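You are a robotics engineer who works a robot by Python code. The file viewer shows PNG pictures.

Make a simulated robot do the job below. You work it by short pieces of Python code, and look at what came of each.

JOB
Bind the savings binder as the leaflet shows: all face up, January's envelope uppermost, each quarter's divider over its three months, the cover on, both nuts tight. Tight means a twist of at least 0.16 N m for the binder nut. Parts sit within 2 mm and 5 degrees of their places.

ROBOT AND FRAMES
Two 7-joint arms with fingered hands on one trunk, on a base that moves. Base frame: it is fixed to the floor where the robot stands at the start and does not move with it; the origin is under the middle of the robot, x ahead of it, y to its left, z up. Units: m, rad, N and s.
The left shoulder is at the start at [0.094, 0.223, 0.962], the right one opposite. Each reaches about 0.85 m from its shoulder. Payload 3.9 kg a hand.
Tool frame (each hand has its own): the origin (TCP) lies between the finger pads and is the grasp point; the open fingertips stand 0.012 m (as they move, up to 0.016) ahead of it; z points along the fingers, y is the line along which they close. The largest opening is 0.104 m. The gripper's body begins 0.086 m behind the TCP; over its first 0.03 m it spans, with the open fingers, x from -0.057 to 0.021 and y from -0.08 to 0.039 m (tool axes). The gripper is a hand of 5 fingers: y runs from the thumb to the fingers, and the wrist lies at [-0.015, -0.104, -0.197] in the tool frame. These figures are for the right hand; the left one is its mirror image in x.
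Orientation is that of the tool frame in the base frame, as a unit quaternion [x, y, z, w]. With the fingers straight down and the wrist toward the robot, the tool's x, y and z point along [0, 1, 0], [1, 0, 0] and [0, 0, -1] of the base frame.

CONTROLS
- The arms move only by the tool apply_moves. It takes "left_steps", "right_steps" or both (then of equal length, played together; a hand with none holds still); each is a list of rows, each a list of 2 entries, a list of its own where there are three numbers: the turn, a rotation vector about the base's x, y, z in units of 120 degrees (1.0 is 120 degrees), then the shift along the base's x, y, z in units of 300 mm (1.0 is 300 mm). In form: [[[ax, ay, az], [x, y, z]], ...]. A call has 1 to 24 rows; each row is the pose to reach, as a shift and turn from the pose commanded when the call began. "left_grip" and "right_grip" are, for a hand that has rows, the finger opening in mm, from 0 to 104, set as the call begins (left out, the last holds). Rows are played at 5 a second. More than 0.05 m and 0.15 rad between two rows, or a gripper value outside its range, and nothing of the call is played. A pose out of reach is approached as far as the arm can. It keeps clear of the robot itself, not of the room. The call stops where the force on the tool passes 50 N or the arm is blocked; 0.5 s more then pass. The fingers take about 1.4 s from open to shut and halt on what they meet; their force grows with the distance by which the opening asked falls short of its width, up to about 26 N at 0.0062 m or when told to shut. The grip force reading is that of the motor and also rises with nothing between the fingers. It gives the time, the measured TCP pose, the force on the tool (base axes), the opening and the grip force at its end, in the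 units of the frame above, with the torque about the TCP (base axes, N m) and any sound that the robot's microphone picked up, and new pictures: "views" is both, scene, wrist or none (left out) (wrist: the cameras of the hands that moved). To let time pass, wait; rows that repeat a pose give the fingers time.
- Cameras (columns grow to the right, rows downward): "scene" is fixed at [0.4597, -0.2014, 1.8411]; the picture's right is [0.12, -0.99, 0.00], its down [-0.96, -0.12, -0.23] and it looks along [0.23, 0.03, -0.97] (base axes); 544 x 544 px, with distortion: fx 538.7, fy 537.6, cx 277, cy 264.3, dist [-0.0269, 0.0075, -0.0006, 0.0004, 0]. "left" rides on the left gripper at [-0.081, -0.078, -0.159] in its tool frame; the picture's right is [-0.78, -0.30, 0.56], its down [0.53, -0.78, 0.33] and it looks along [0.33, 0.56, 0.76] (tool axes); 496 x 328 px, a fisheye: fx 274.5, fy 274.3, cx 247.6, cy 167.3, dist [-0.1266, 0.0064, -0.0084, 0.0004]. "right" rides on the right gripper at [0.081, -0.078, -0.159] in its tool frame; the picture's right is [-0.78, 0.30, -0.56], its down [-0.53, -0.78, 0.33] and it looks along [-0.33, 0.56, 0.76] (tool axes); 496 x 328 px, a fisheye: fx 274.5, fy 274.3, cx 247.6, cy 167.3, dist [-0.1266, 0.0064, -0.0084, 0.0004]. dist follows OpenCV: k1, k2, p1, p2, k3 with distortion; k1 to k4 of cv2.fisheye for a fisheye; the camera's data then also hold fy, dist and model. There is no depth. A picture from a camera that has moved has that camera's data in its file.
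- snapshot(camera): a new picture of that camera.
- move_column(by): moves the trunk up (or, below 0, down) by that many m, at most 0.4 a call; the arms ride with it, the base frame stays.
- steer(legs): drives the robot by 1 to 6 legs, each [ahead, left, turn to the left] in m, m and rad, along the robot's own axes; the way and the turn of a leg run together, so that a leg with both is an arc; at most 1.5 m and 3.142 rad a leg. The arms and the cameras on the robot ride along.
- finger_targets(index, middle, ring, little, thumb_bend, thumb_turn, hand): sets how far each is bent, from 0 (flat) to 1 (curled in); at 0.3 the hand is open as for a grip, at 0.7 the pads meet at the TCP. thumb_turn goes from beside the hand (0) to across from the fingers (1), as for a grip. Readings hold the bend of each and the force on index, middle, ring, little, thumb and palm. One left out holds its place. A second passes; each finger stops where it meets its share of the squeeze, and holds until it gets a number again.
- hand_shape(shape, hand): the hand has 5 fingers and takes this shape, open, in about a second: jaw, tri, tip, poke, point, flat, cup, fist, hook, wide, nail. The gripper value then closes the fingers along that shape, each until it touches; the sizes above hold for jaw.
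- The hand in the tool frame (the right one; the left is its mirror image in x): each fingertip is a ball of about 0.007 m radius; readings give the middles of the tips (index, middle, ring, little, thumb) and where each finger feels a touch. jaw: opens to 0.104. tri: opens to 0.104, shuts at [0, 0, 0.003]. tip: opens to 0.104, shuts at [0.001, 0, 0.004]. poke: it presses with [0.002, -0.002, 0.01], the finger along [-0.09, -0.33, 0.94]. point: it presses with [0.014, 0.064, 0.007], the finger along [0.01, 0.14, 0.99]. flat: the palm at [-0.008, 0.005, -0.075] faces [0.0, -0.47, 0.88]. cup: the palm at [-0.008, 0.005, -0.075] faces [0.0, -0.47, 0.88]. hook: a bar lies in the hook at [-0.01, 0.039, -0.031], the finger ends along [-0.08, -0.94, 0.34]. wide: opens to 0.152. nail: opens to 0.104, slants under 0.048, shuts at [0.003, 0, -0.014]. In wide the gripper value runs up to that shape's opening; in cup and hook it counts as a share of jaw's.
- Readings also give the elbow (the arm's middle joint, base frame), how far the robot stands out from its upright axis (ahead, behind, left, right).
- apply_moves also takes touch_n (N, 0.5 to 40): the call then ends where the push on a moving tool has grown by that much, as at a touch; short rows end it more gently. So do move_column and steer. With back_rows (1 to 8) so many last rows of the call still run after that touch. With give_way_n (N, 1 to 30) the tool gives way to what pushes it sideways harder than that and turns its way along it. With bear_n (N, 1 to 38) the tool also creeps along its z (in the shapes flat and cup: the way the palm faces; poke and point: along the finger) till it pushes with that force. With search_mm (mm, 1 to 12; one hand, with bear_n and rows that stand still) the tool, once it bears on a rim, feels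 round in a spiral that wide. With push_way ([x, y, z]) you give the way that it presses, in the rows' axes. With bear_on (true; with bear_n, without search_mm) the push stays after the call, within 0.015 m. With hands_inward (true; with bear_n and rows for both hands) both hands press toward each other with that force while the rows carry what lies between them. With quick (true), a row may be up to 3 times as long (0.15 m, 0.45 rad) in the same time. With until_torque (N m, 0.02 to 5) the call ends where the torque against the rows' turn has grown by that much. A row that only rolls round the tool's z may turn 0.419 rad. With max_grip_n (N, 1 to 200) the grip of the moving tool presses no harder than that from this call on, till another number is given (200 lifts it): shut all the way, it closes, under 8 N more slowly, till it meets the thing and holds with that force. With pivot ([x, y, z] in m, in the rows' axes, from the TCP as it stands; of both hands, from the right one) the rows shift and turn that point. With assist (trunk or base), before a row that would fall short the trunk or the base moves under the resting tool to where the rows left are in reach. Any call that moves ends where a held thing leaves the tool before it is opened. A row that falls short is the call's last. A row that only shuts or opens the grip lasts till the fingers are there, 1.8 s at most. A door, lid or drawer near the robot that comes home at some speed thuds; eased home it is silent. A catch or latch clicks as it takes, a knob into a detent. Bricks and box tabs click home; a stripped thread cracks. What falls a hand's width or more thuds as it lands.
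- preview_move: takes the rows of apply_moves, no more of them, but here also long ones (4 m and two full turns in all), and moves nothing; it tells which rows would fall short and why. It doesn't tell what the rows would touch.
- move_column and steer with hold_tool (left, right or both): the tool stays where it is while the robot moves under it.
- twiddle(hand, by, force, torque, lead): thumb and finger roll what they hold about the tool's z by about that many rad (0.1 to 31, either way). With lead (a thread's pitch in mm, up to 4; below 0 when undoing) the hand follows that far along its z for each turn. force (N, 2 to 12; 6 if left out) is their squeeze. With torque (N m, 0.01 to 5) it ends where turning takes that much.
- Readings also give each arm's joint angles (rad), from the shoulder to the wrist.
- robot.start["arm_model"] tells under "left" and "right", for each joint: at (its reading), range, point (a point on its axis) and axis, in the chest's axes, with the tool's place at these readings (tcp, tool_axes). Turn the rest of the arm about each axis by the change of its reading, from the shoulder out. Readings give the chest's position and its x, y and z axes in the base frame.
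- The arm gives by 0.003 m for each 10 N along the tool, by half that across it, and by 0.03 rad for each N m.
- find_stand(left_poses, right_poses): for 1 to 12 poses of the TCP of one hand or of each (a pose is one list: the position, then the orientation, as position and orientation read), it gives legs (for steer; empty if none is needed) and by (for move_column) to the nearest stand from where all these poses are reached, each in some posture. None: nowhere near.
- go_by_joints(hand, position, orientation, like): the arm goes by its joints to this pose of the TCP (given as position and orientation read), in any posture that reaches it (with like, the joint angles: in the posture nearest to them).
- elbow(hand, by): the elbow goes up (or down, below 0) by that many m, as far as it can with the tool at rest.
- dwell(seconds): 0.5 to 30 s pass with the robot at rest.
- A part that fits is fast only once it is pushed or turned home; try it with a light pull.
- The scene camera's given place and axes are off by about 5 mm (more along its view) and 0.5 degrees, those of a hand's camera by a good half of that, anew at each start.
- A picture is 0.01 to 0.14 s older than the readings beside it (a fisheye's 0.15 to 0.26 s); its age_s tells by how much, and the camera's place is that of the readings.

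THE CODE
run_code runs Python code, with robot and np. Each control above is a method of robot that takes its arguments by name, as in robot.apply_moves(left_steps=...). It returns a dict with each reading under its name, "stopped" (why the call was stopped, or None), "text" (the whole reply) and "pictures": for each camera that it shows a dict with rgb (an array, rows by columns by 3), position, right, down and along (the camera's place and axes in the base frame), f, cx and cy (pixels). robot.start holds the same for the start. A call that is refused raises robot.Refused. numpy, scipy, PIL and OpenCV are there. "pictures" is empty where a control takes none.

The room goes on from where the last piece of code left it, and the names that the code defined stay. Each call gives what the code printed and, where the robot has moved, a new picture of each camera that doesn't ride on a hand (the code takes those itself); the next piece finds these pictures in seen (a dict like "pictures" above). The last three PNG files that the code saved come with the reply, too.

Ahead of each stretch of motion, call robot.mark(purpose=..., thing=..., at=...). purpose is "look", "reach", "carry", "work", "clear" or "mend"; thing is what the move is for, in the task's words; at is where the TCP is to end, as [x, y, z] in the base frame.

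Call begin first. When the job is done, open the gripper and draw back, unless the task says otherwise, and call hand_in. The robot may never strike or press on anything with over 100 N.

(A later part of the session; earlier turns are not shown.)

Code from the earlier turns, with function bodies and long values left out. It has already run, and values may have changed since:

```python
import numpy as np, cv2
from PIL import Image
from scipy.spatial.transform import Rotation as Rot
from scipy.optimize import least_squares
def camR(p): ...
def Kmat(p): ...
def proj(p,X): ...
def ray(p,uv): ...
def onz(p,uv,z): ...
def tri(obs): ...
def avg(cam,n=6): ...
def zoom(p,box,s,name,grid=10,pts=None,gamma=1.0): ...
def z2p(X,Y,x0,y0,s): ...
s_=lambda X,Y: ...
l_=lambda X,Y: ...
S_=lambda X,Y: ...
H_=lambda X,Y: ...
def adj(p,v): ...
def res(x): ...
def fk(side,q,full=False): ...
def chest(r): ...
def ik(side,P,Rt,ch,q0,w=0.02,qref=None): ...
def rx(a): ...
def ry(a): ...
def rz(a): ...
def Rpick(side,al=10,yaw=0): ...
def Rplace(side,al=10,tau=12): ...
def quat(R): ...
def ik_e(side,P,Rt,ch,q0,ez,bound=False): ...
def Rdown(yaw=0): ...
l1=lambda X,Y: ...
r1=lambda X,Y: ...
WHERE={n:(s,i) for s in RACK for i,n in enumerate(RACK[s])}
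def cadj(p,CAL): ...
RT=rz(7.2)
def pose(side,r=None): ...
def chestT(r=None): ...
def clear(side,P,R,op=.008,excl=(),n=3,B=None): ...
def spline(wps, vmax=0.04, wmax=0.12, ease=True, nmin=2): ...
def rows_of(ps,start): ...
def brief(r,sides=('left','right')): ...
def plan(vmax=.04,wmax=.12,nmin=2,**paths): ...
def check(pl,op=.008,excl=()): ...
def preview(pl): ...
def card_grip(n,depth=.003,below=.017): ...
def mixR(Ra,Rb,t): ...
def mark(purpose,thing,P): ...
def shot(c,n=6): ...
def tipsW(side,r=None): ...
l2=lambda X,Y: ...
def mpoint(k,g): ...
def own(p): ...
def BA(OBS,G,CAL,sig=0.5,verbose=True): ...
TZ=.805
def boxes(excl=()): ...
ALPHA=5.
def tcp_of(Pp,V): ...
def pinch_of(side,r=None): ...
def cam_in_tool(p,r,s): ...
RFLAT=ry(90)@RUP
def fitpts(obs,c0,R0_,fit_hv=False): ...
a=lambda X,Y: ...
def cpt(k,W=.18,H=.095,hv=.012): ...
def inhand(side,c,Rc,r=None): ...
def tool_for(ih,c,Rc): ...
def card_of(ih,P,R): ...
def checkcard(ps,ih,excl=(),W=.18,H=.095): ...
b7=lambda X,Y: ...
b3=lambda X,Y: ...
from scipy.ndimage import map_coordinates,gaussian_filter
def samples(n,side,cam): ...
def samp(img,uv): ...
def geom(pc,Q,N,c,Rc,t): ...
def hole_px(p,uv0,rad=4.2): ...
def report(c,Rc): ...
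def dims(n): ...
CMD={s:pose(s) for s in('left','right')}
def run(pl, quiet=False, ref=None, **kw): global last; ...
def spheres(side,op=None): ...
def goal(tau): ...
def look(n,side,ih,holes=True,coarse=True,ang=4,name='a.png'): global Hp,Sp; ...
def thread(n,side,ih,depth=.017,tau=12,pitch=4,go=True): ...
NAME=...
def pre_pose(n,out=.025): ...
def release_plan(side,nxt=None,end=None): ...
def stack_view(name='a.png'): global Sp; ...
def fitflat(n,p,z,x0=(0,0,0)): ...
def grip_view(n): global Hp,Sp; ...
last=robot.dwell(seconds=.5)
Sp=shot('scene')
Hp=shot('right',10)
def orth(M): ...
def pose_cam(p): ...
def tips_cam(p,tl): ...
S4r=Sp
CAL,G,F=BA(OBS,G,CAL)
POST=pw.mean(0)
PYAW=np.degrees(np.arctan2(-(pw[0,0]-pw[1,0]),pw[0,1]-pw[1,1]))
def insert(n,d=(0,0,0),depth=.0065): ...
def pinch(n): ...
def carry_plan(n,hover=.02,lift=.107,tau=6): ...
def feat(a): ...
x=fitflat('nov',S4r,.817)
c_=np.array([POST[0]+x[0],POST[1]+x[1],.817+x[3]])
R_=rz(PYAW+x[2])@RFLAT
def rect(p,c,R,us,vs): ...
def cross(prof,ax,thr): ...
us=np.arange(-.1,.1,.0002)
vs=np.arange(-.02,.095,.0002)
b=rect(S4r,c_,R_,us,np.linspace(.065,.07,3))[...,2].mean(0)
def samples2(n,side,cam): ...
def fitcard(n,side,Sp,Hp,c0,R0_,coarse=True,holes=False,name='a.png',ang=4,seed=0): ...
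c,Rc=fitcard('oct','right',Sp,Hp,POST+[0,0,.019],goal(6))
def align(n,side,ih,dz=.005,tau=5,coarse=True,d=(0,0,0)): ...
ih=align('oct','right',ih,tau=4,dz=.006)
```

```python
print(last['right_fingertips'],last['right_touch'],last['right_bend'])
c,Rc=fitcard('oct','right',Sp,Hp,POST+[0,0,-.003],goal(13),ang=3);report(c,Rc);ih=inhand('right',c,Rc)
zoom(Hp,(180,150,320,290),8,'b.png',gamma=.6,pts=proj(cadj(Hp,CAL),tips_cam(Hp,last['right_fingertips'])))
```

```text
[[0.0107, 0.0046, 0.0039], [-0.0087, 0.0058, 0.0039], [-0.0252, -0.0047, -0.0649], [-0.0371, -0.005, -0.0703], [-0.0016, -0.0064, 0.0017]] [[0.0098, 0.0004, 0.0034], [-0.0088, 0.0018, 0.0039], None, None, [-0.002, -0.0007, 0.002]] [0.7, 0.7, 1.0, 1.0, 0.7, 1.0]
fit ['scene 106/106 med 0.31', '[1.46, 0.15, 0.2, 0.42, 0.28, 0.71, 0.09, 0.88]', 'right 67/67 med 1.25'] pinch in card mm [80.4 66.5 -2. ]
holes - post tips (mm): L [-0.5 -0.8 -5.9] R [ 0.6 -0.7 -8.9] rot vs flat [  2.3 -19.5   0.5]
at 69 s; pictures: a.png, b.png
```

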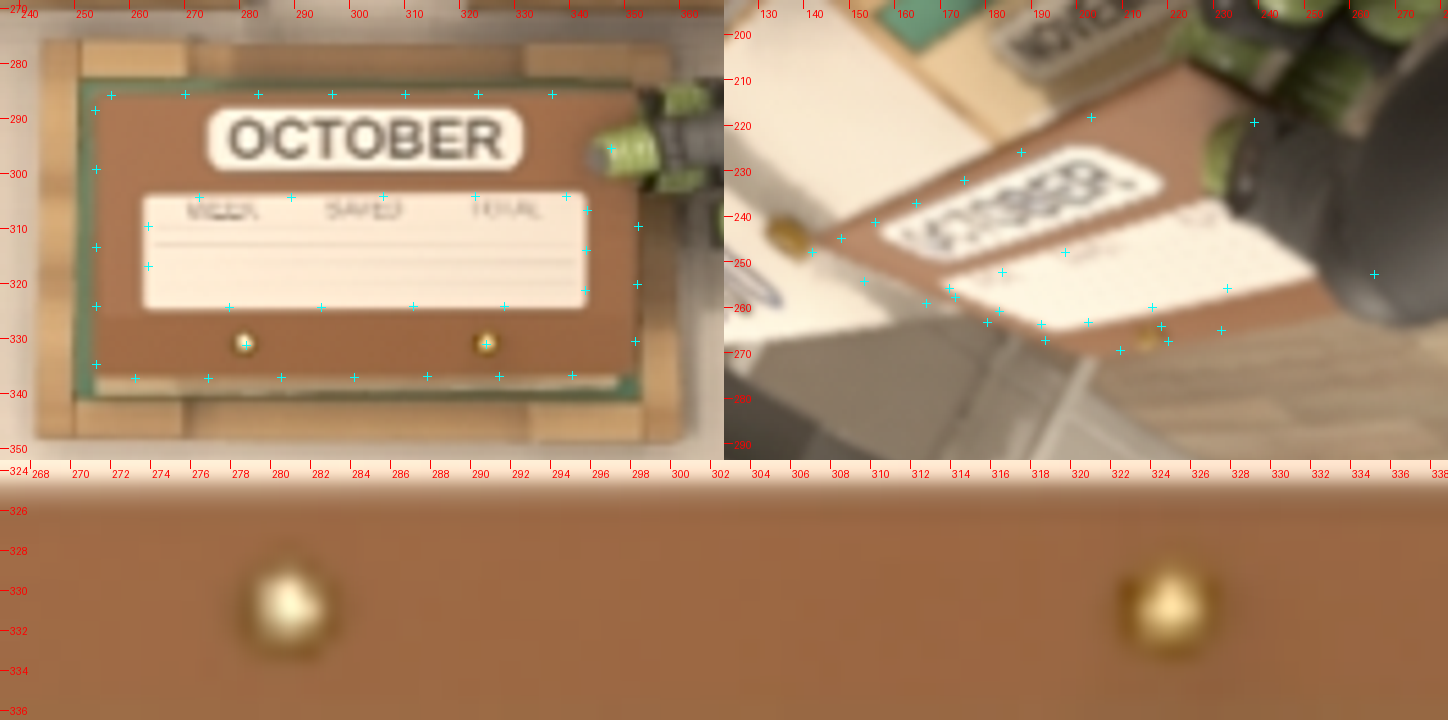

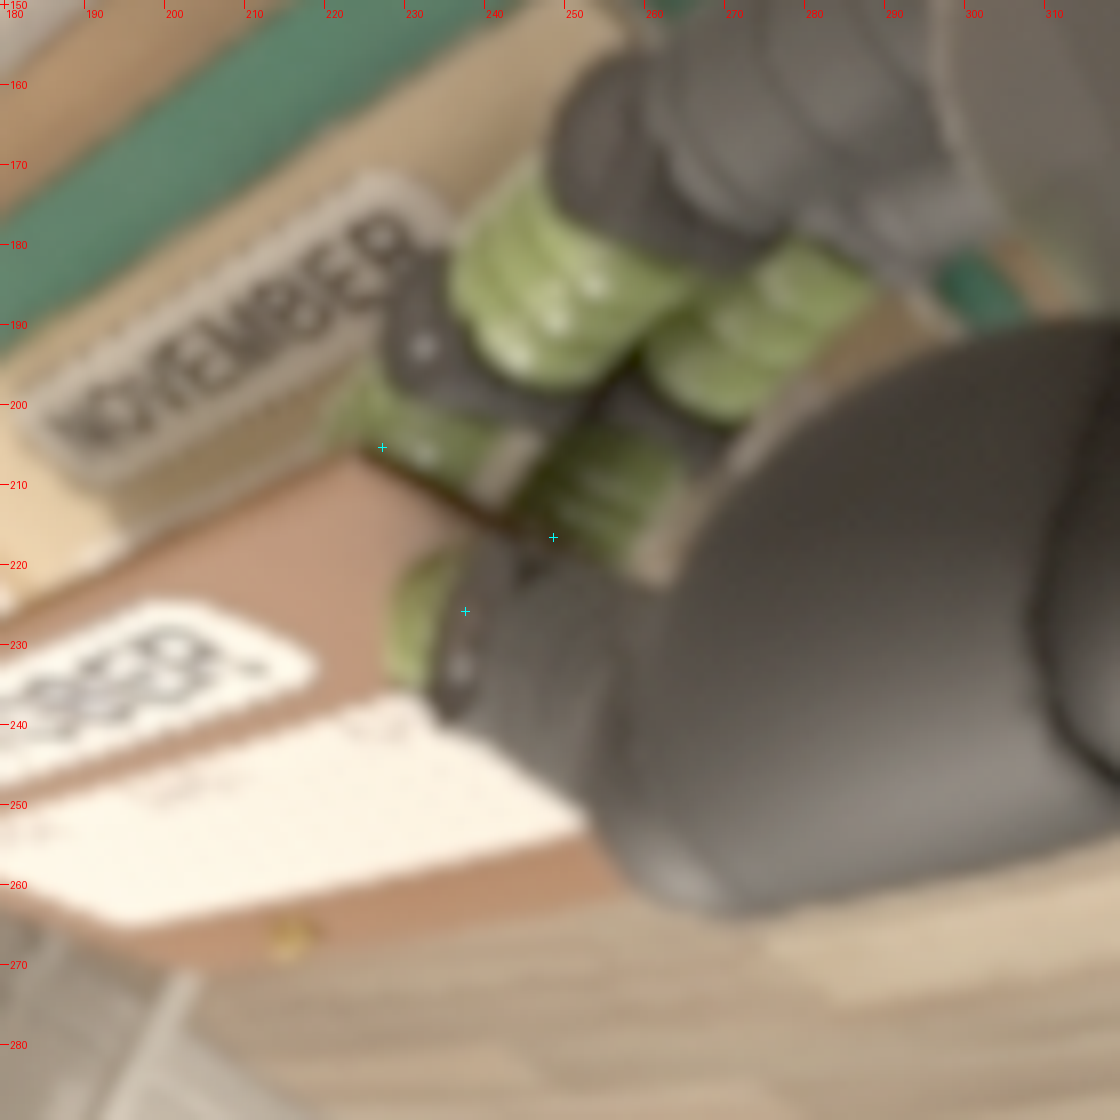

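```python
P,R=pose('right')
pl=plan(vmax=.004,wmax=.03,right=[(P+[0,0,-.004],R),(P+[0,0,-.009],rx(-3)@R)]);check(pl)
r=run(pl);print(r['right_fingertips'])
Sp=shot('scene');Hp=shot('right')
Image.fromarray(np.hstack([np.array(zoom(Sp,(240,270,372,354),5.5,None,gamma=.8))[:460,:724],np.array(zoom(Hp,(130,195,290,297),4.55,None,gamma=.8))[:460,:724]])).save('a.png')
```

```text
right 3 rows; min clearance (np.float64(6.4), 'tray', 7, 2) end [(np.float64(6.4), 'tray', 7), (np.float64(14.3), 'table', 7), (np.float64(42.2), 'sep', 4)]
t 70.1 stopped: None []
  right P [ 0.6002 -0.3926  0.8665] F [-0.2 -0.4  0.6] M [-0.04 -0.    0.02] open 0.0 grip 25.8 ff [9.1, 14.0, 0.0, 0.0, 22.9, 0.0] q [ 0.71  0.96 -1.12  1.9   1.6  -0.87  2.04] elb [ 0.373 -0.788  1.048]
   vs target mm [1.1 0.6 1.3] vs tracked [0.2 0.4 0.2] [0.09 0.08 0.15]
[[0.0085, 0.0049, 0.0039], [-0.0087, 0.0058, 0.0039], [-0.0252, -0.0047, -0.0649], [-0.0371, -0.005, -0.0703], [-0.0016, -0.0064, 0.0017]]
at 70 s; pictures: scene, a.png
```

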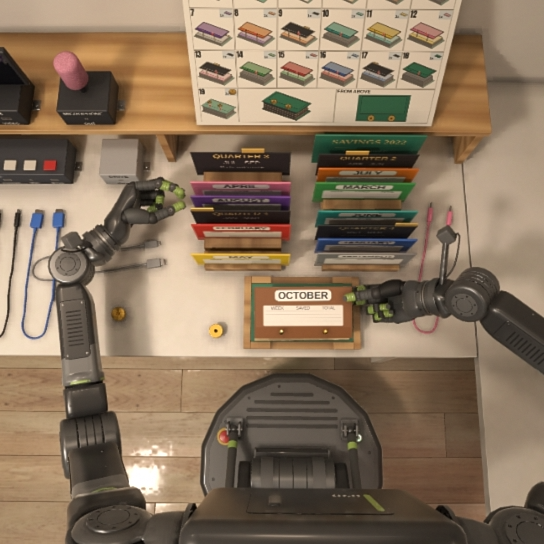

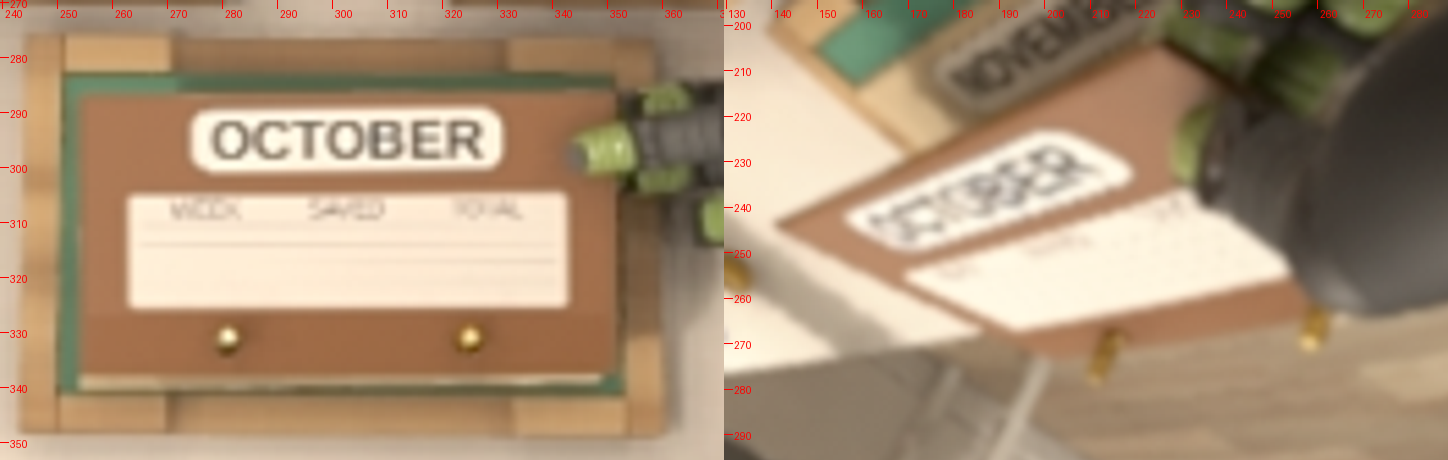

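```python
pl=release_plan('right','q4');check(pl)
mark('clear',NAME['oct'],pl['right'][-1][0])
r=run(pl,right_grip=7);print(r['right_fingertips']);stack_view();fitflat('oct',Sp,.8195);grip_view('q4')
```

```text
right 17 rows; min clearance (np.float64(7.2), 'tray', 7, 0) end [(np.float64(12.6), 'q4', 20), (np.float64(13.8), 'jan', 20), (np.float64(15.1), 'jun', 0)]
t 74.6 stopped: None []
  right P [ 0.7194 -0.5349  0.9018] F [ 0.4 -0.6 -0.5] M [-0.02 -0.01 -0.03] open 0.0084 grip 0.0 ff [0.0, 0.1, 0.0, 0.0, 0.0, 0.0] q [ 0.18  0.74 -0.33  1.44  2.44 -0.65 -0.24] elb [ 0.296 -0.745  0.965]
   vs target mm [-1.7  0.6  0.2] vs tracked [-1.5  1.   0.4] [-0.25 -0.07  0.19]
[[0.009, 0.0103, 0.0043], [-0.0095, 0.0115, 0.004], [-0.0249, -0.0067, -0.0553], [-0.0367, -0.0084, -0.0616], [-0.0007, -0.0121, 0.0022]]
oct centre off mm [-2.6  1.4] yaw -0.27 z by size 0.8377 (expected 0.8195)
cam in tool [ 0.082  -0.0776 -0.1594]
box 394 191
at 75 s; pictures: scene, a.png, b.png
```

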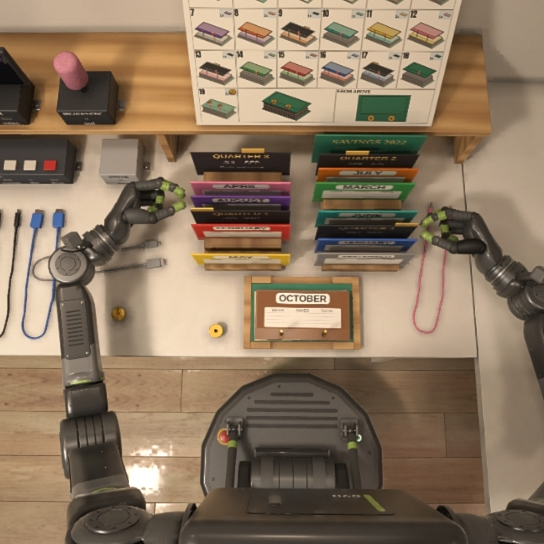

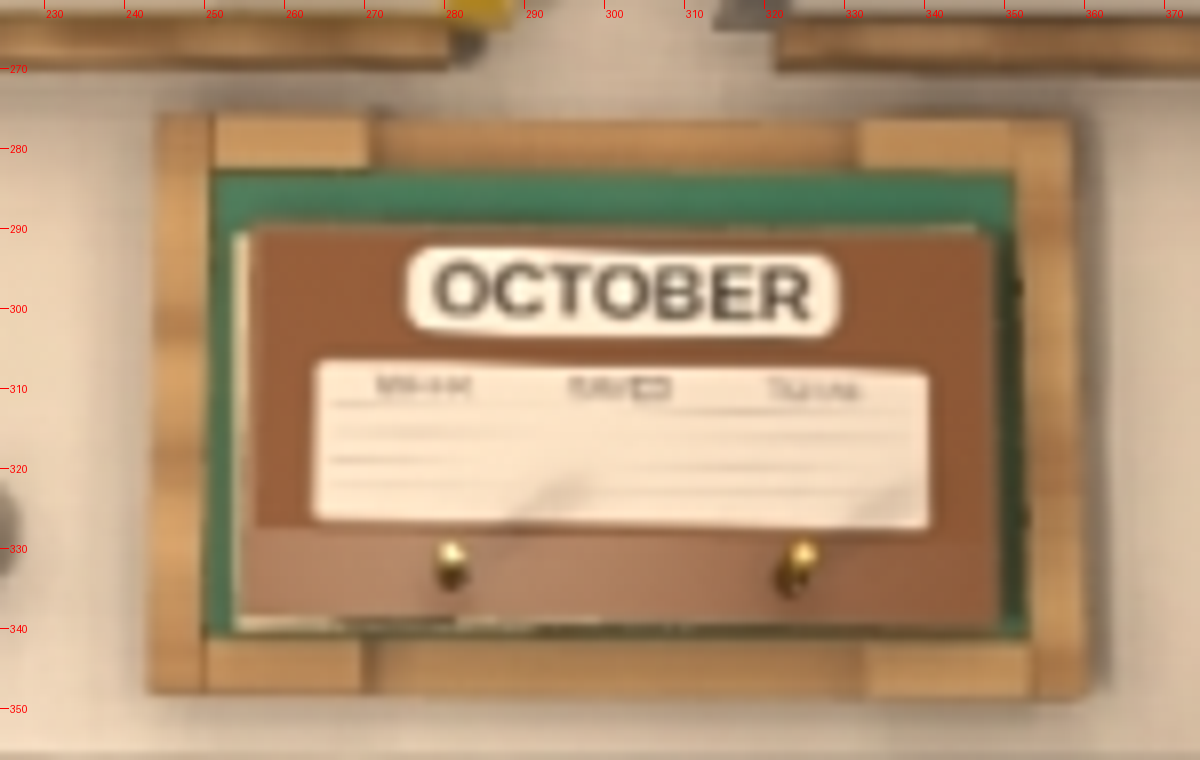

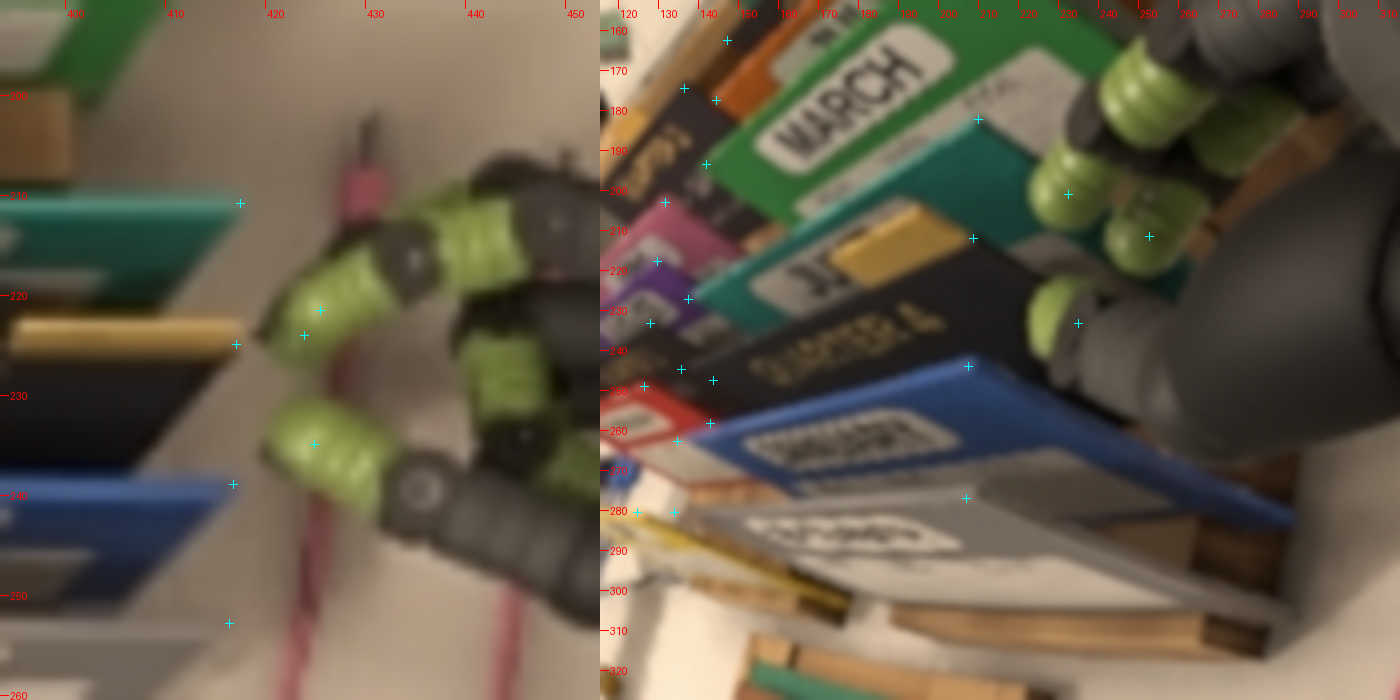

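```python
insert('q4',depth=.006)
def pinch(n,F=14):
    s=WHERE[n][0];r=run({s:[pose(s)]},max_grip_n=F,**{s+'_grip':0});print(r[s+'_fingertips'],r[s+'_touch'],r[s+'_bend']);return r
pinch('q4');grip_view('q4')
pl,ih=carry_plan('q4',hover=.024)
```

```text
cam - reading [ 0.1 -0.1  1.2]
t 75.5 stopped: None []
  right P [ 0.7221 -0.5116  0.8996] F [-0.7 -0.6  0.3] M [ 0.01  0.03 -0.01] open 0.0084 grip 0.1 ff [0.0, 0.4, 0.0, 0.0, 0.1, 0.0] q [ 0.19  0.72 -0.36  1.47  2.41 -0.6  -0.23] elb [ 0.296 -0.741  0.959]
   vs target mm [ 1.  -0.7 -0.7] vs tracked [-0.4  0.3 -0.4] [-0.28 -0.17  0.09]
[[0.009, 0.0103, 0.0043], [-0.0095, 0.0115, 0.004], [-0.0249, -0.0067, -0.0553], [-0.0367, -0.0084, -0.0616], [-0.0007, -0.0121, 0.0022]]
t 76.5 stopped: None []
  right P [ 0.7223 -0.5117  0.8997] F [-0.5 -0.3 -0.2] M [0.04 0.02 0.  ] open 0.0 grip 14.0 ff [5.6, 6.2, 0.0, 0.0, 12.0, 0.0] q [ 0.19  0.72 -0.36  1.47  2.41 -0.6  -0.23] elb [ 0.296 -0.741  0.959]
   vs target mm [ 0.2 -0.   0.1] vs tracked [-0.2  0.2 -0.3] [-0.24 -0.24  0.15]
[[0.0089, 0.0061, 0.0045], [-0.0088, 0.0065, 0.0037], [-0.0252, -0.0073, -0.0576], [-0.0359, -0.0088, -0.0649], [0.0004, -0.0056, 0.0022]] [[0.0089, 0.0024, 0.0032], [-0.009, 0.0009, 0.0034], None, None, [0.0004, -0.001, 0.0036]] [0.7, 0.7, 0.97, 0.98, 0.71, 1.0]
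cam in tool [ 0.0828 -0.0785 -0.1596]
box 381 191
right 18 rows; min clearance (np.float64(1.0), 'jun', 6, 0) end [(np.float64(35.6), 'tray', 7), (np.float64(40.7), 'sep', 4), (np.float64(44.4), 'table', 7)]
card clearance [(23, 'jan'), (23, 'jan'), (23, 'jan'), (23, 'jan'), (24, 'jan'), (28, 'jan'), (33, 'sep'), (39, 'sep'), (50, 'sep'), (60, 'may'), (68, 'may'), (72, 'may'), (72, 'may'), (67, 'may'), (62, 'may'), (59, 'may'), (57, 'may'), (54, 'may')]
at 76 s; pictures: scene, b.png
```

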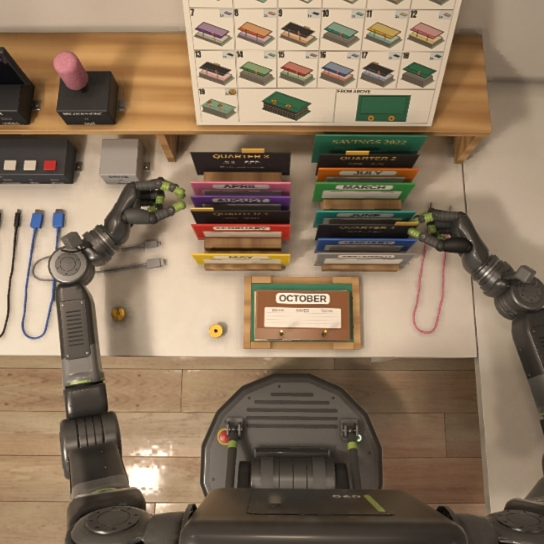

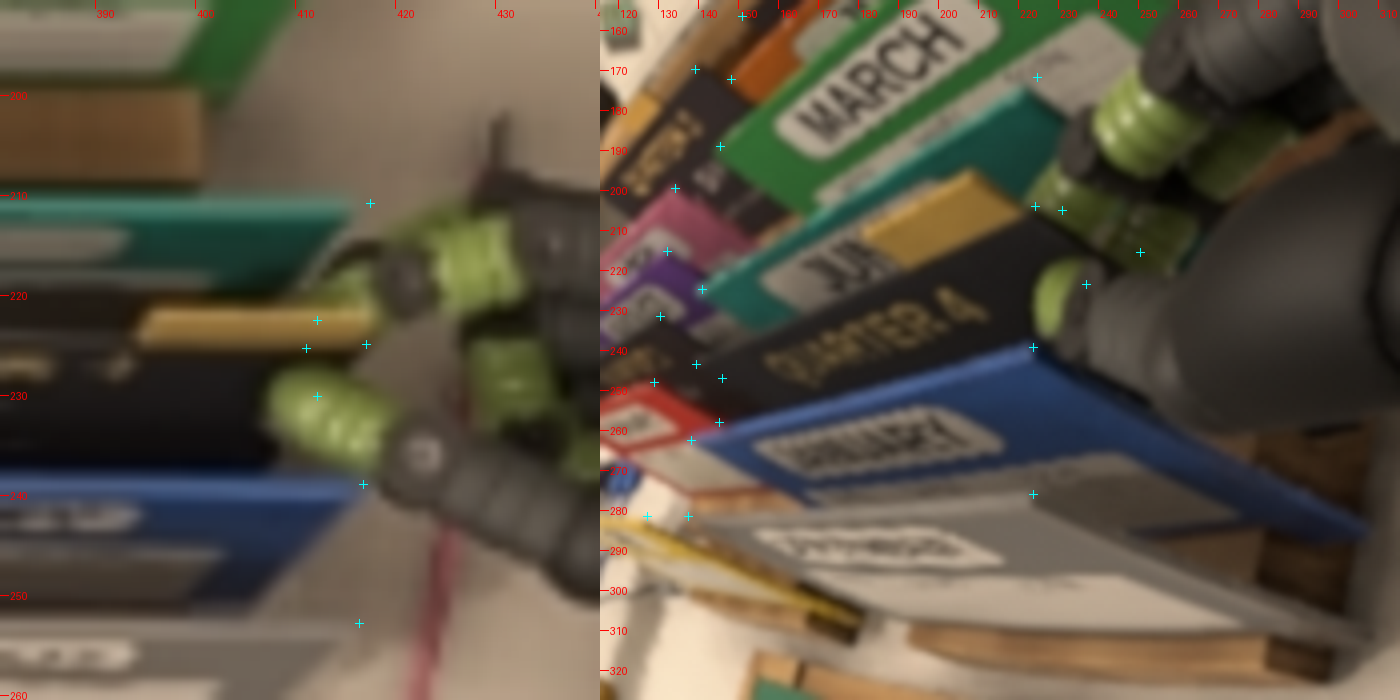

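```python
mark('carry',NAME['q4'],pl['right'][-1][0]-[0,0,.03])
r=run(pl);print(r['right_fingertips'])
ih=look('q4','right',ih,holes=False,ang=4)
```

```text
t 80.6 stopped: None []
  right P [ 0.6025 -0.397   0.8981] F [ 0.2 -0.1  0.3] M [-0.04  0.01 -0.01] open 0.0 grip 13.8 ff [5.6, 6.5, 0.0, 0.2, 11.8, 0.0] q [ 1.1   1.03 -1.54  1.92  1.86 -0.73  2.  ] elb [ 0.402 -0.803  1.118]
   vs target mm [ 1.2 -0.3  1.9] vs tracked [ 1.  -0.   1.7] [0.12 0.06 0.17]
[[0.0084, 0.0061, 0.004], [-0.009, 0.0046, 0.0043], [-0.0251, -0.0051, -0.0665], [-0.0367, -0.0049, -0.0707], [-0.001, -0.0055, 0.0036]]
fit ['scene 59/61 med 0.22', '[0.07, 0.18, 0.11, 0.16, None, None, None, None]', 'right 40/40 med 0.44'] pinch in card mm [84.5 64.6 -2.3]
holes - post tips (mm): L [-2.2 -3.5 14.1] R [-0.3 -3.1 21.6] rot vs flat [-5.3 -7.8  1.8]
in-hand change mm [-3.7  8.4 -1.7] deg [-5.3 -1.9 -1.9]
at 81 s; pictures: scene, a.png
```

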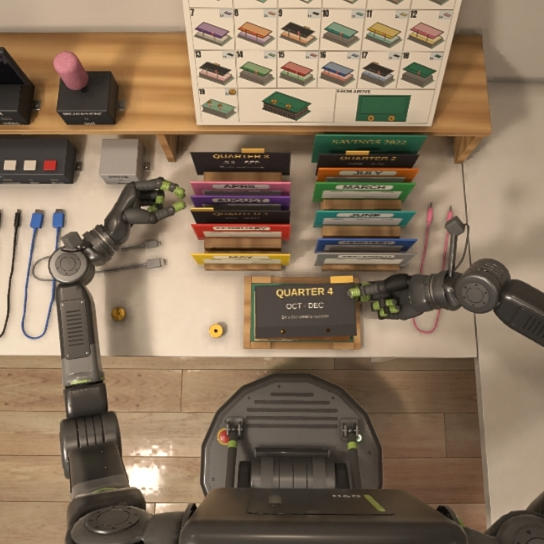

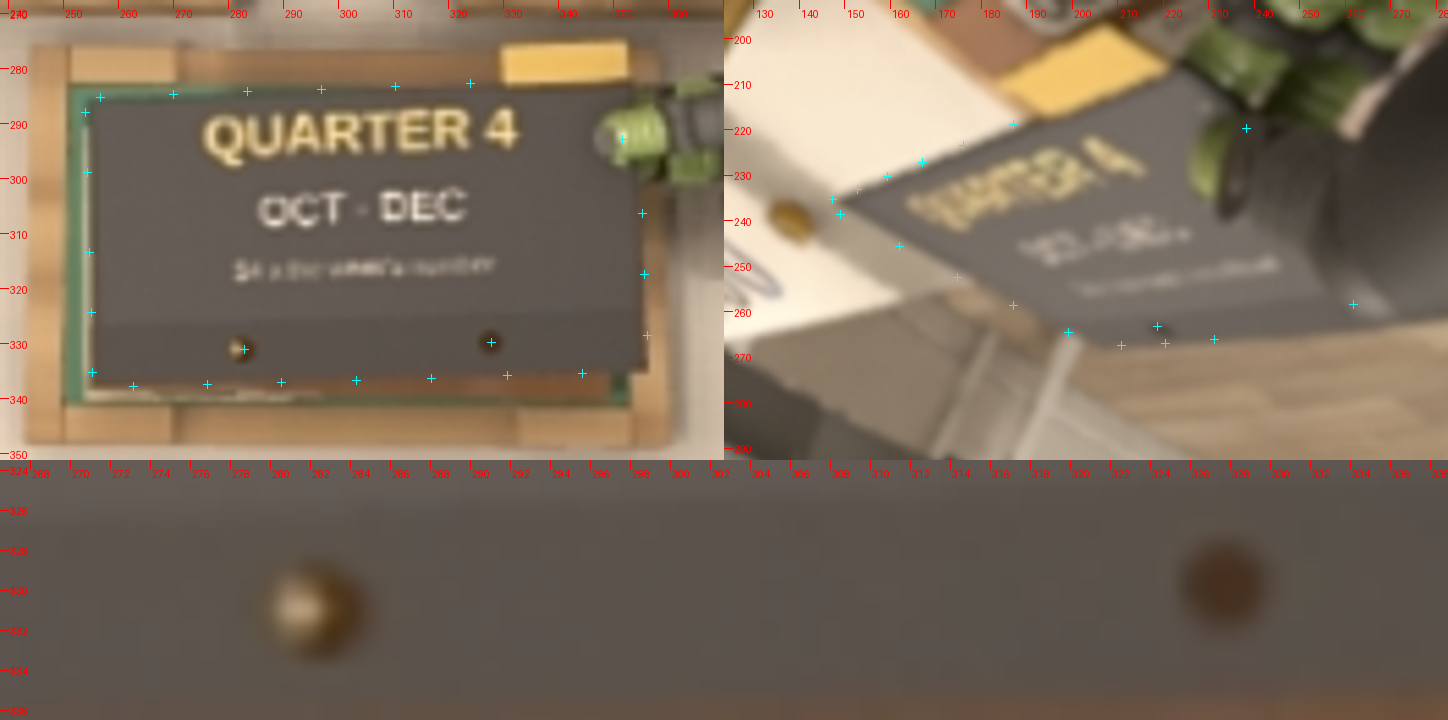

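```python
ih=align('q4','right',ih,tau=6,dz=.005)
```

```text
t 81.8 stopped: None []
  right P [ 0.6003 -0.3966  0.8741] F [-0.  -0.3 -1.1] M [-0.03 -0.02 -0.01] open 0.0 grip 13.7 ff [5.5, 6.8, 0.0, 0.0, 12.1, 0.1] q [ 0.98  1.01 -1.5   1.84  1.99 -0.67  1.83] elb [ 0.39  -0.797  1.098]
   vs target mm [-1.5 -0.2 -1. ] vs tracked [-0.5 -0.3  0.7] [-0.13 -0.16 -0.19]
[[0.0082, 0.0044, 0.004], [-0.009, 0.0046, 0.0043]]
fit ['scene 59/61 med 0.15', '[-0.02, 0.06, 0.01, 0.03, None, None, None, None]', 'right 35/40 med 0.13'] pinch in card mm [84.  65.2 -1.6]
holes - post tips (mm): L [-0.6  0.4  4.1] R [-0.8  0.4  5.5] rot vs flat [-1.  -5.3 -0.1]
in-hand change mm [ 0.4 -1.4  0.1] deg [-0.7 -0.3  1. ]
at 82 s; pictures: scene, a.png
```

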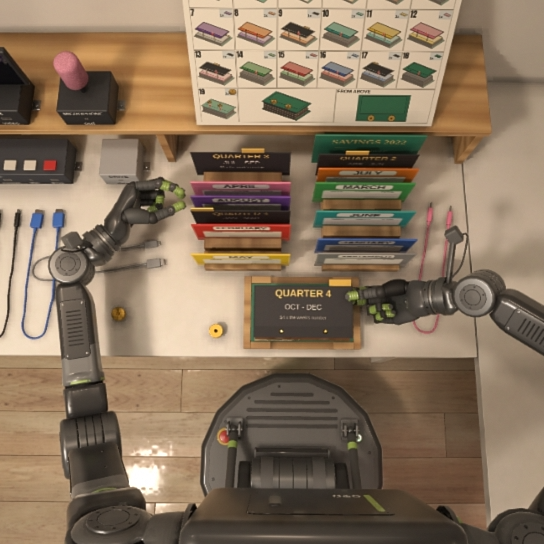

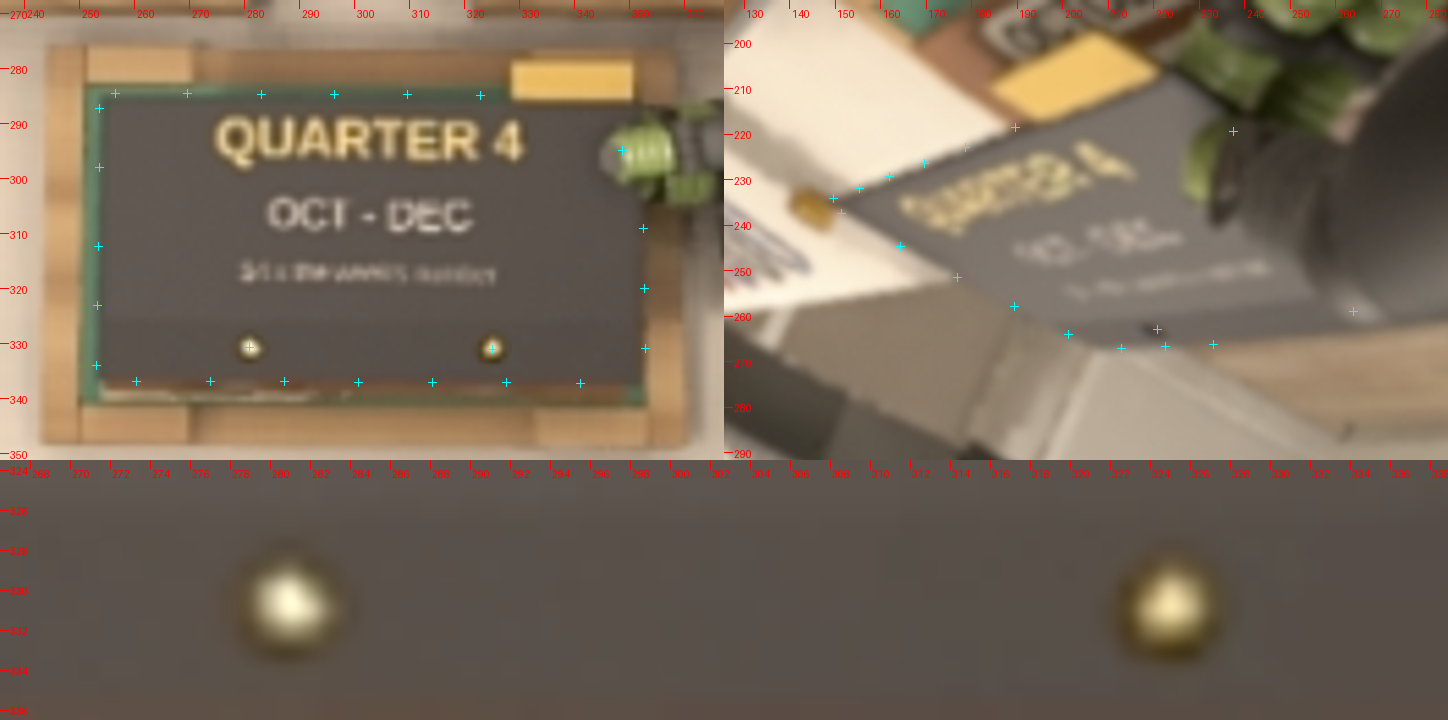

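```python
NST=3
_b2=boxes
def boxes(excl=()):
    B=_b2(excl);B['stack']=((.523,-.399,TZ),(.62,-.218,.8115+.0026*NST));return B
def thread(n,side,ih,depth=.018,tau=13,pitch=5,go=True,margin=4):
    sg=1 if side=='left' else -1
    c,Rc=card_of(ih,*pose(side)); t0=-np.degrees(Rot.from_matrix(Rc@RFLAT.T).as_rotvec()[1])
    while True:
        e=tool_for(ih,POST+[0,0,-depth],rx(sg*pitch)@goal(tau))
        if clear(side,*e,n=1)[0][0]>=margin or depth<.006:break
        depth-=.001
    w=[tool_for(ih,POST+[0,0,-.003],rx(sg*1)@goal(t0+1)),e]
    pl=plan(vmax=.004,wmax=.035,**{side:w});check(pl);print('depth',round(depth,3))
    if not go: return
    r=run(pl);print(r[side+'_fingertips'][:2]);thread_view(side)
def thread_view(side):
    global Sp,Hp
    Sp=shot('scene',3);Hp=shot(side,3);x0=130 if side=='right' else 200
    Image.fromarray(np.hstack([np.array(zoom(Sp,(238,270,370,354),5.5,None,gamma=.8))[:460,:724],np.array(zoom(Hp,(x0,195,x0+160,297),4.55,None,gamma=.8))[:460,:724]])).save('a.png')
thread('q4','right',ih)
```

```text
right 6 rows; min clearance (np.float64(4.4), 'tray', 7, 2) end [(np.float64(6.3), 'tray', 7), (np.float64(12.6), 'stack', 6), (np.float64(13.8), 'table', 7)]
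depth 0.018
t 83.5 stopped: None []
  right P [ 0.6007 -0.3956  0.8669] F [0.  0.3 0.3] M [-0.03 -0.02  0.01] open 0.0 grip 14.1 ff [5.4, 7.0, 0.0, 0.0, 12.3, 0.0] q [ 1.03  1.02 -1.58  1.9   1.8  -0.56  1.9 ] elb [ 0.395 -0.801  1.104]
   vs target mm [ 0.2 -0.   0.6] vs tracked [-0.3 -0.3  1.3] [-0.04  0.08 -0.03]
[[0.0073, 0.0042, 0.0042], [-0.009, 0.0046, 0.0043]]
at 84 s; pictures: scene, a.png
```

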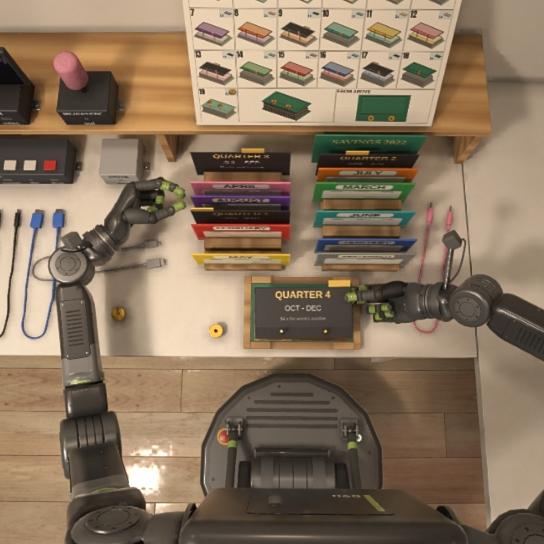

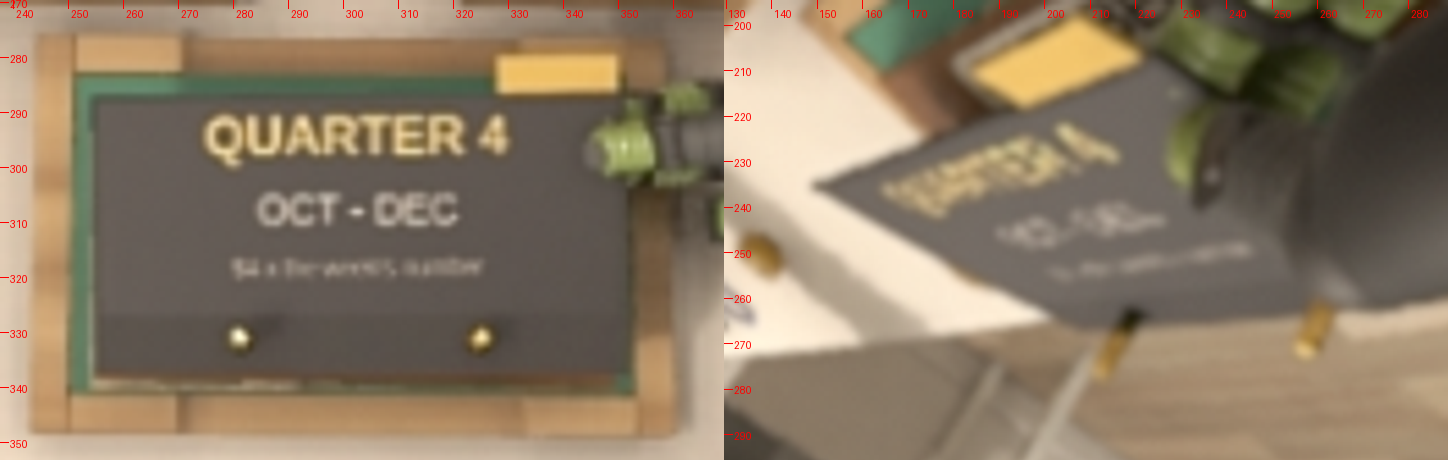

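```python
def release(n,side,nxt=None,end=None):
    global NST
    pl=release_plan(side,nxt,end);check(pl)
    t=robot.preview_move(**{side+'_steps':rows_of(pl[side],pose(side))})['text'].split('\n')[0];print(t)
    if 'every row' not in t:return
    mark('clear',NAME[n],pl[side][-1][0])
    r=run(pl,**{side+'_grip':7});print(r[side+'_fingertips']);NST+=1;stack_view()
release('q4','right','sep');grip_view('sep')
```

```text
right 17 rows; min clearance (np.float64(6.7), 'tray', 7, 0) end [(np.float64(12.6), 'sep', 20), (np.float64(15.1), 'jan', 0), (np.float64(26.6), 'side', 28)]
every row is in reach
t 88.3 stopped: None []
  right P [ 0.6761 -0.5357  0.8857] F [-0.6 -0.1 -0.7] M [0.03 0.04 0.  ] open 0.0071 grip 0.0 ff [0.0, 0.0, 0.0, 0.1, 0.0, 0.1] q [ 0.02  0.77 -0.27  1.53  2.52 -0.64 -0.34] elb [ 0.257 -0.75   0.968]
   vs target mm [ 3.1 -0.1  0. ] vs tracked [ 2.8 -0.4  1.3] [0.17 0.12 0.02]
[[0.0079, 0.0111, 0.0042], [-0.0072, 0.0108, 0.004], [-0.0256, -0.0065, -0.0554], [-0.0356, -0.0075, -0.0619], [0.0003, -0.0115, 0.0027]]
cam in tool [ 0.0812 -0.0781 -0.1586]
box 394 216
at 88 s; pictures: scene, a.png, b.png
```

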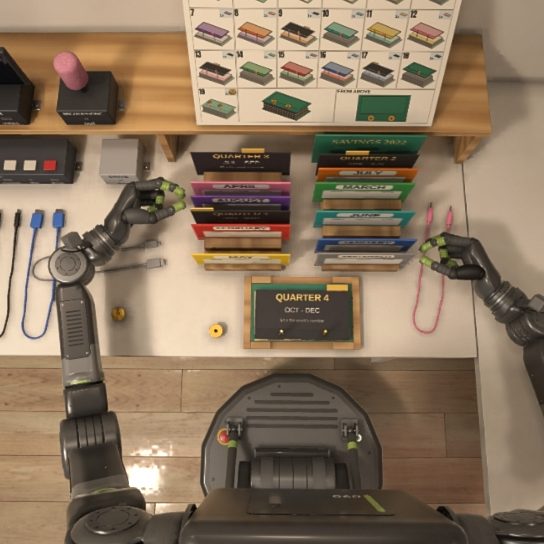

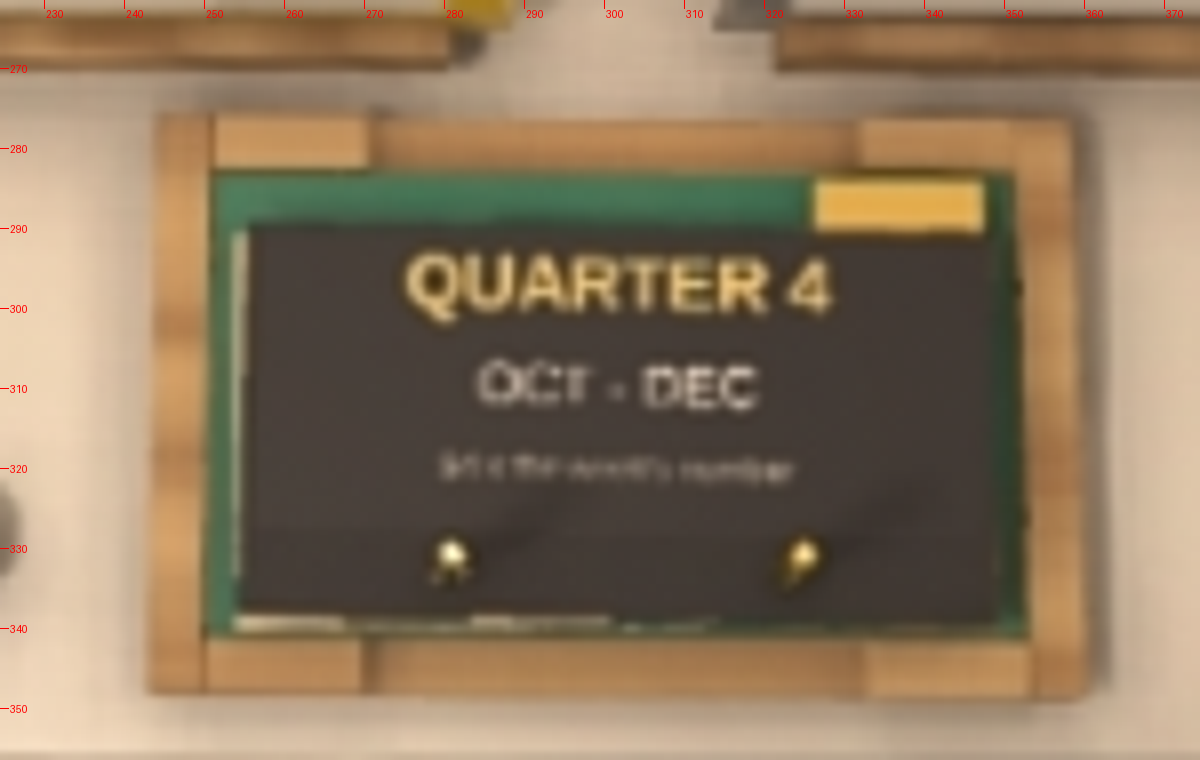

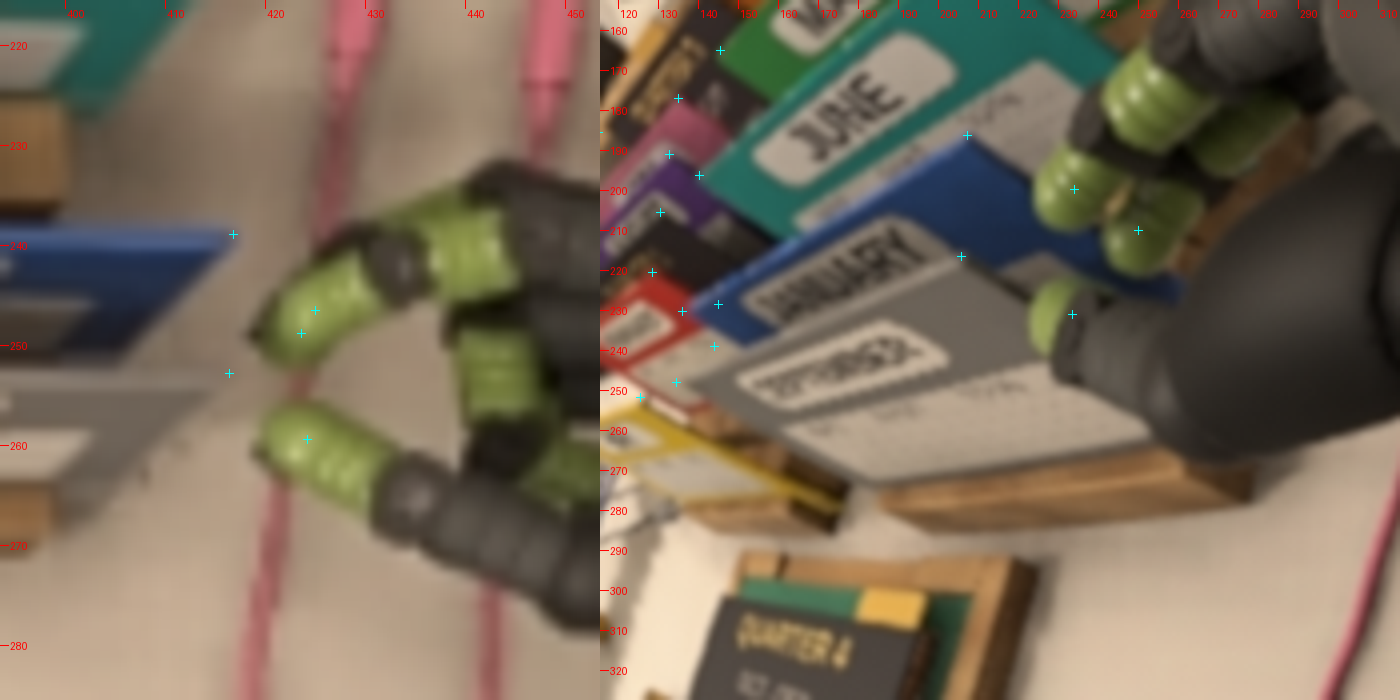

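```python
BIAS={'left':np.array([.0003,0,-.0018]),'right':np.array([-.00035,-.0003,.0006])}
def refp(s,k=.55):
    P,R=pose(s);return {s:(P-k*(P-CMD[s][0]-BIAS[s]),R)}
def insert(n,d=(0,0,0),depth=.007):
    s=WHERE[n][0];V=Rpick(s,ALPHA);gp=card_grip(n,depth,.016)+d
    off=pose_cam(Hp)[0]-pose(s)[0] if Hp['cam']==s else np.zeros(3)
    Pt,Rt=tcp_of(gp,V);Pt=Pt-.5*off;sg=1 if s=='left' else -1
    mark('reach',NAME[n],gp)
    r=run(plan(vmax=.009,**{s:[(Pt+[0,sg*.014,0],Rt),(Pt,Rt)]}),ref=refp(s,.7));return r
def align(n,side,ih,dz=.005,tau=6,coarse=True,d=(0,0,0)):
    r=run(plan(vmax=.006,wmax=.03,**{side:[tool_for(ih,POST+[0,0,dz]+np.array(d),goal(tau))]}),ref=refp(side));print(r[side+'_fingertips'][:2])
    return look(n,side,ih,holes=False,coarse=coarse,ang=2)
def carry(n,hover=.02,droop=4.,**kw):
    s=WHERE[n][0];sg=1 if s=='left' else -1
    global goal
    g0=goal;goal=lambda tau:rx(-sg*droop)@g0(tau)
    try: pl,ih=carry_plan(n,hover=hover+.088*np.radians(droop),**kw)
    finally: goal=g0
    mark('carry',NAME[n],pl[s][-1][0]-[0,0,.025])
    r=run(pl);print(r[s+'_fingertips'][:2])
    c,Rc=card_of(ih,*pose(s));p=pinch_of(s)[0];D=rx(sg*droop);ih=inhand(s,p+D@(c-p),D@Rc)
    return look(n,s,ih,holes=False,ang=3.5)
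insert('sep');pinch('sep',15);grip_view('sep')
```

```text
t 89.8 stopped: None []
  right P [ 0.6739 -0.511   0.8846] F [-0.9 -1.3  0.2] M [-0.02 -0.05 -0.03] open 0.0075 grip 0.0 ff [0.0, 1.0, 0.0, 0.1, 0.0, 0.0] q [ 0.    0.72 -0.27  1.59  2.41 -0.59 -0.28] elb [ 0.251 -0.743  0.955]
   vs target mm [ 0.8 -0.6 -0.9] vs tracked [ 1.4 -0.9 -0.1] [-0.03  0.11  0.09]
t 91.2 stopped: None []
  right P [ 0.6739 -0.5105  0.8845] F [-0.3  0.4 -0.1] M [-0.   -0.02  0.  ] open 0.0004 grip 14.5 ff [6.8, 5.8, 0.1, 0.1, 12.9, 0.1] q [ 0.01  0.72 -0.27  1.59  2.41 -0.59 -0.28] elb [ 0.251 -0.743  0.955]
   vs target mm [ 0.1  0.5 -0.1] vs tracked [ 1.5 -0.4 -0.2] [-0.03  0.11  0.09]
[[0.0091, 0.0056, 0.0041], [-0.0088, 0.0062, 0.0026], [-0.0248, -0.0072, -0.0618], [-0.0364, -0.0075, -0.0685], [0.0003, -0.0069, 0.0023]] [[0.009, 0.0009, 0.0023], [-0.0088, 0.0007, 0.0027], None, None, [0.0004, -0.0024, 0.0031]] [0.7, 0.7, 0.99, 1.0, 0.69, 1.0]
cam in tool [ 0.0822 -0.0784 -0.158 ]
box 380 218
at 91 s; pictures: scene, b.png
```

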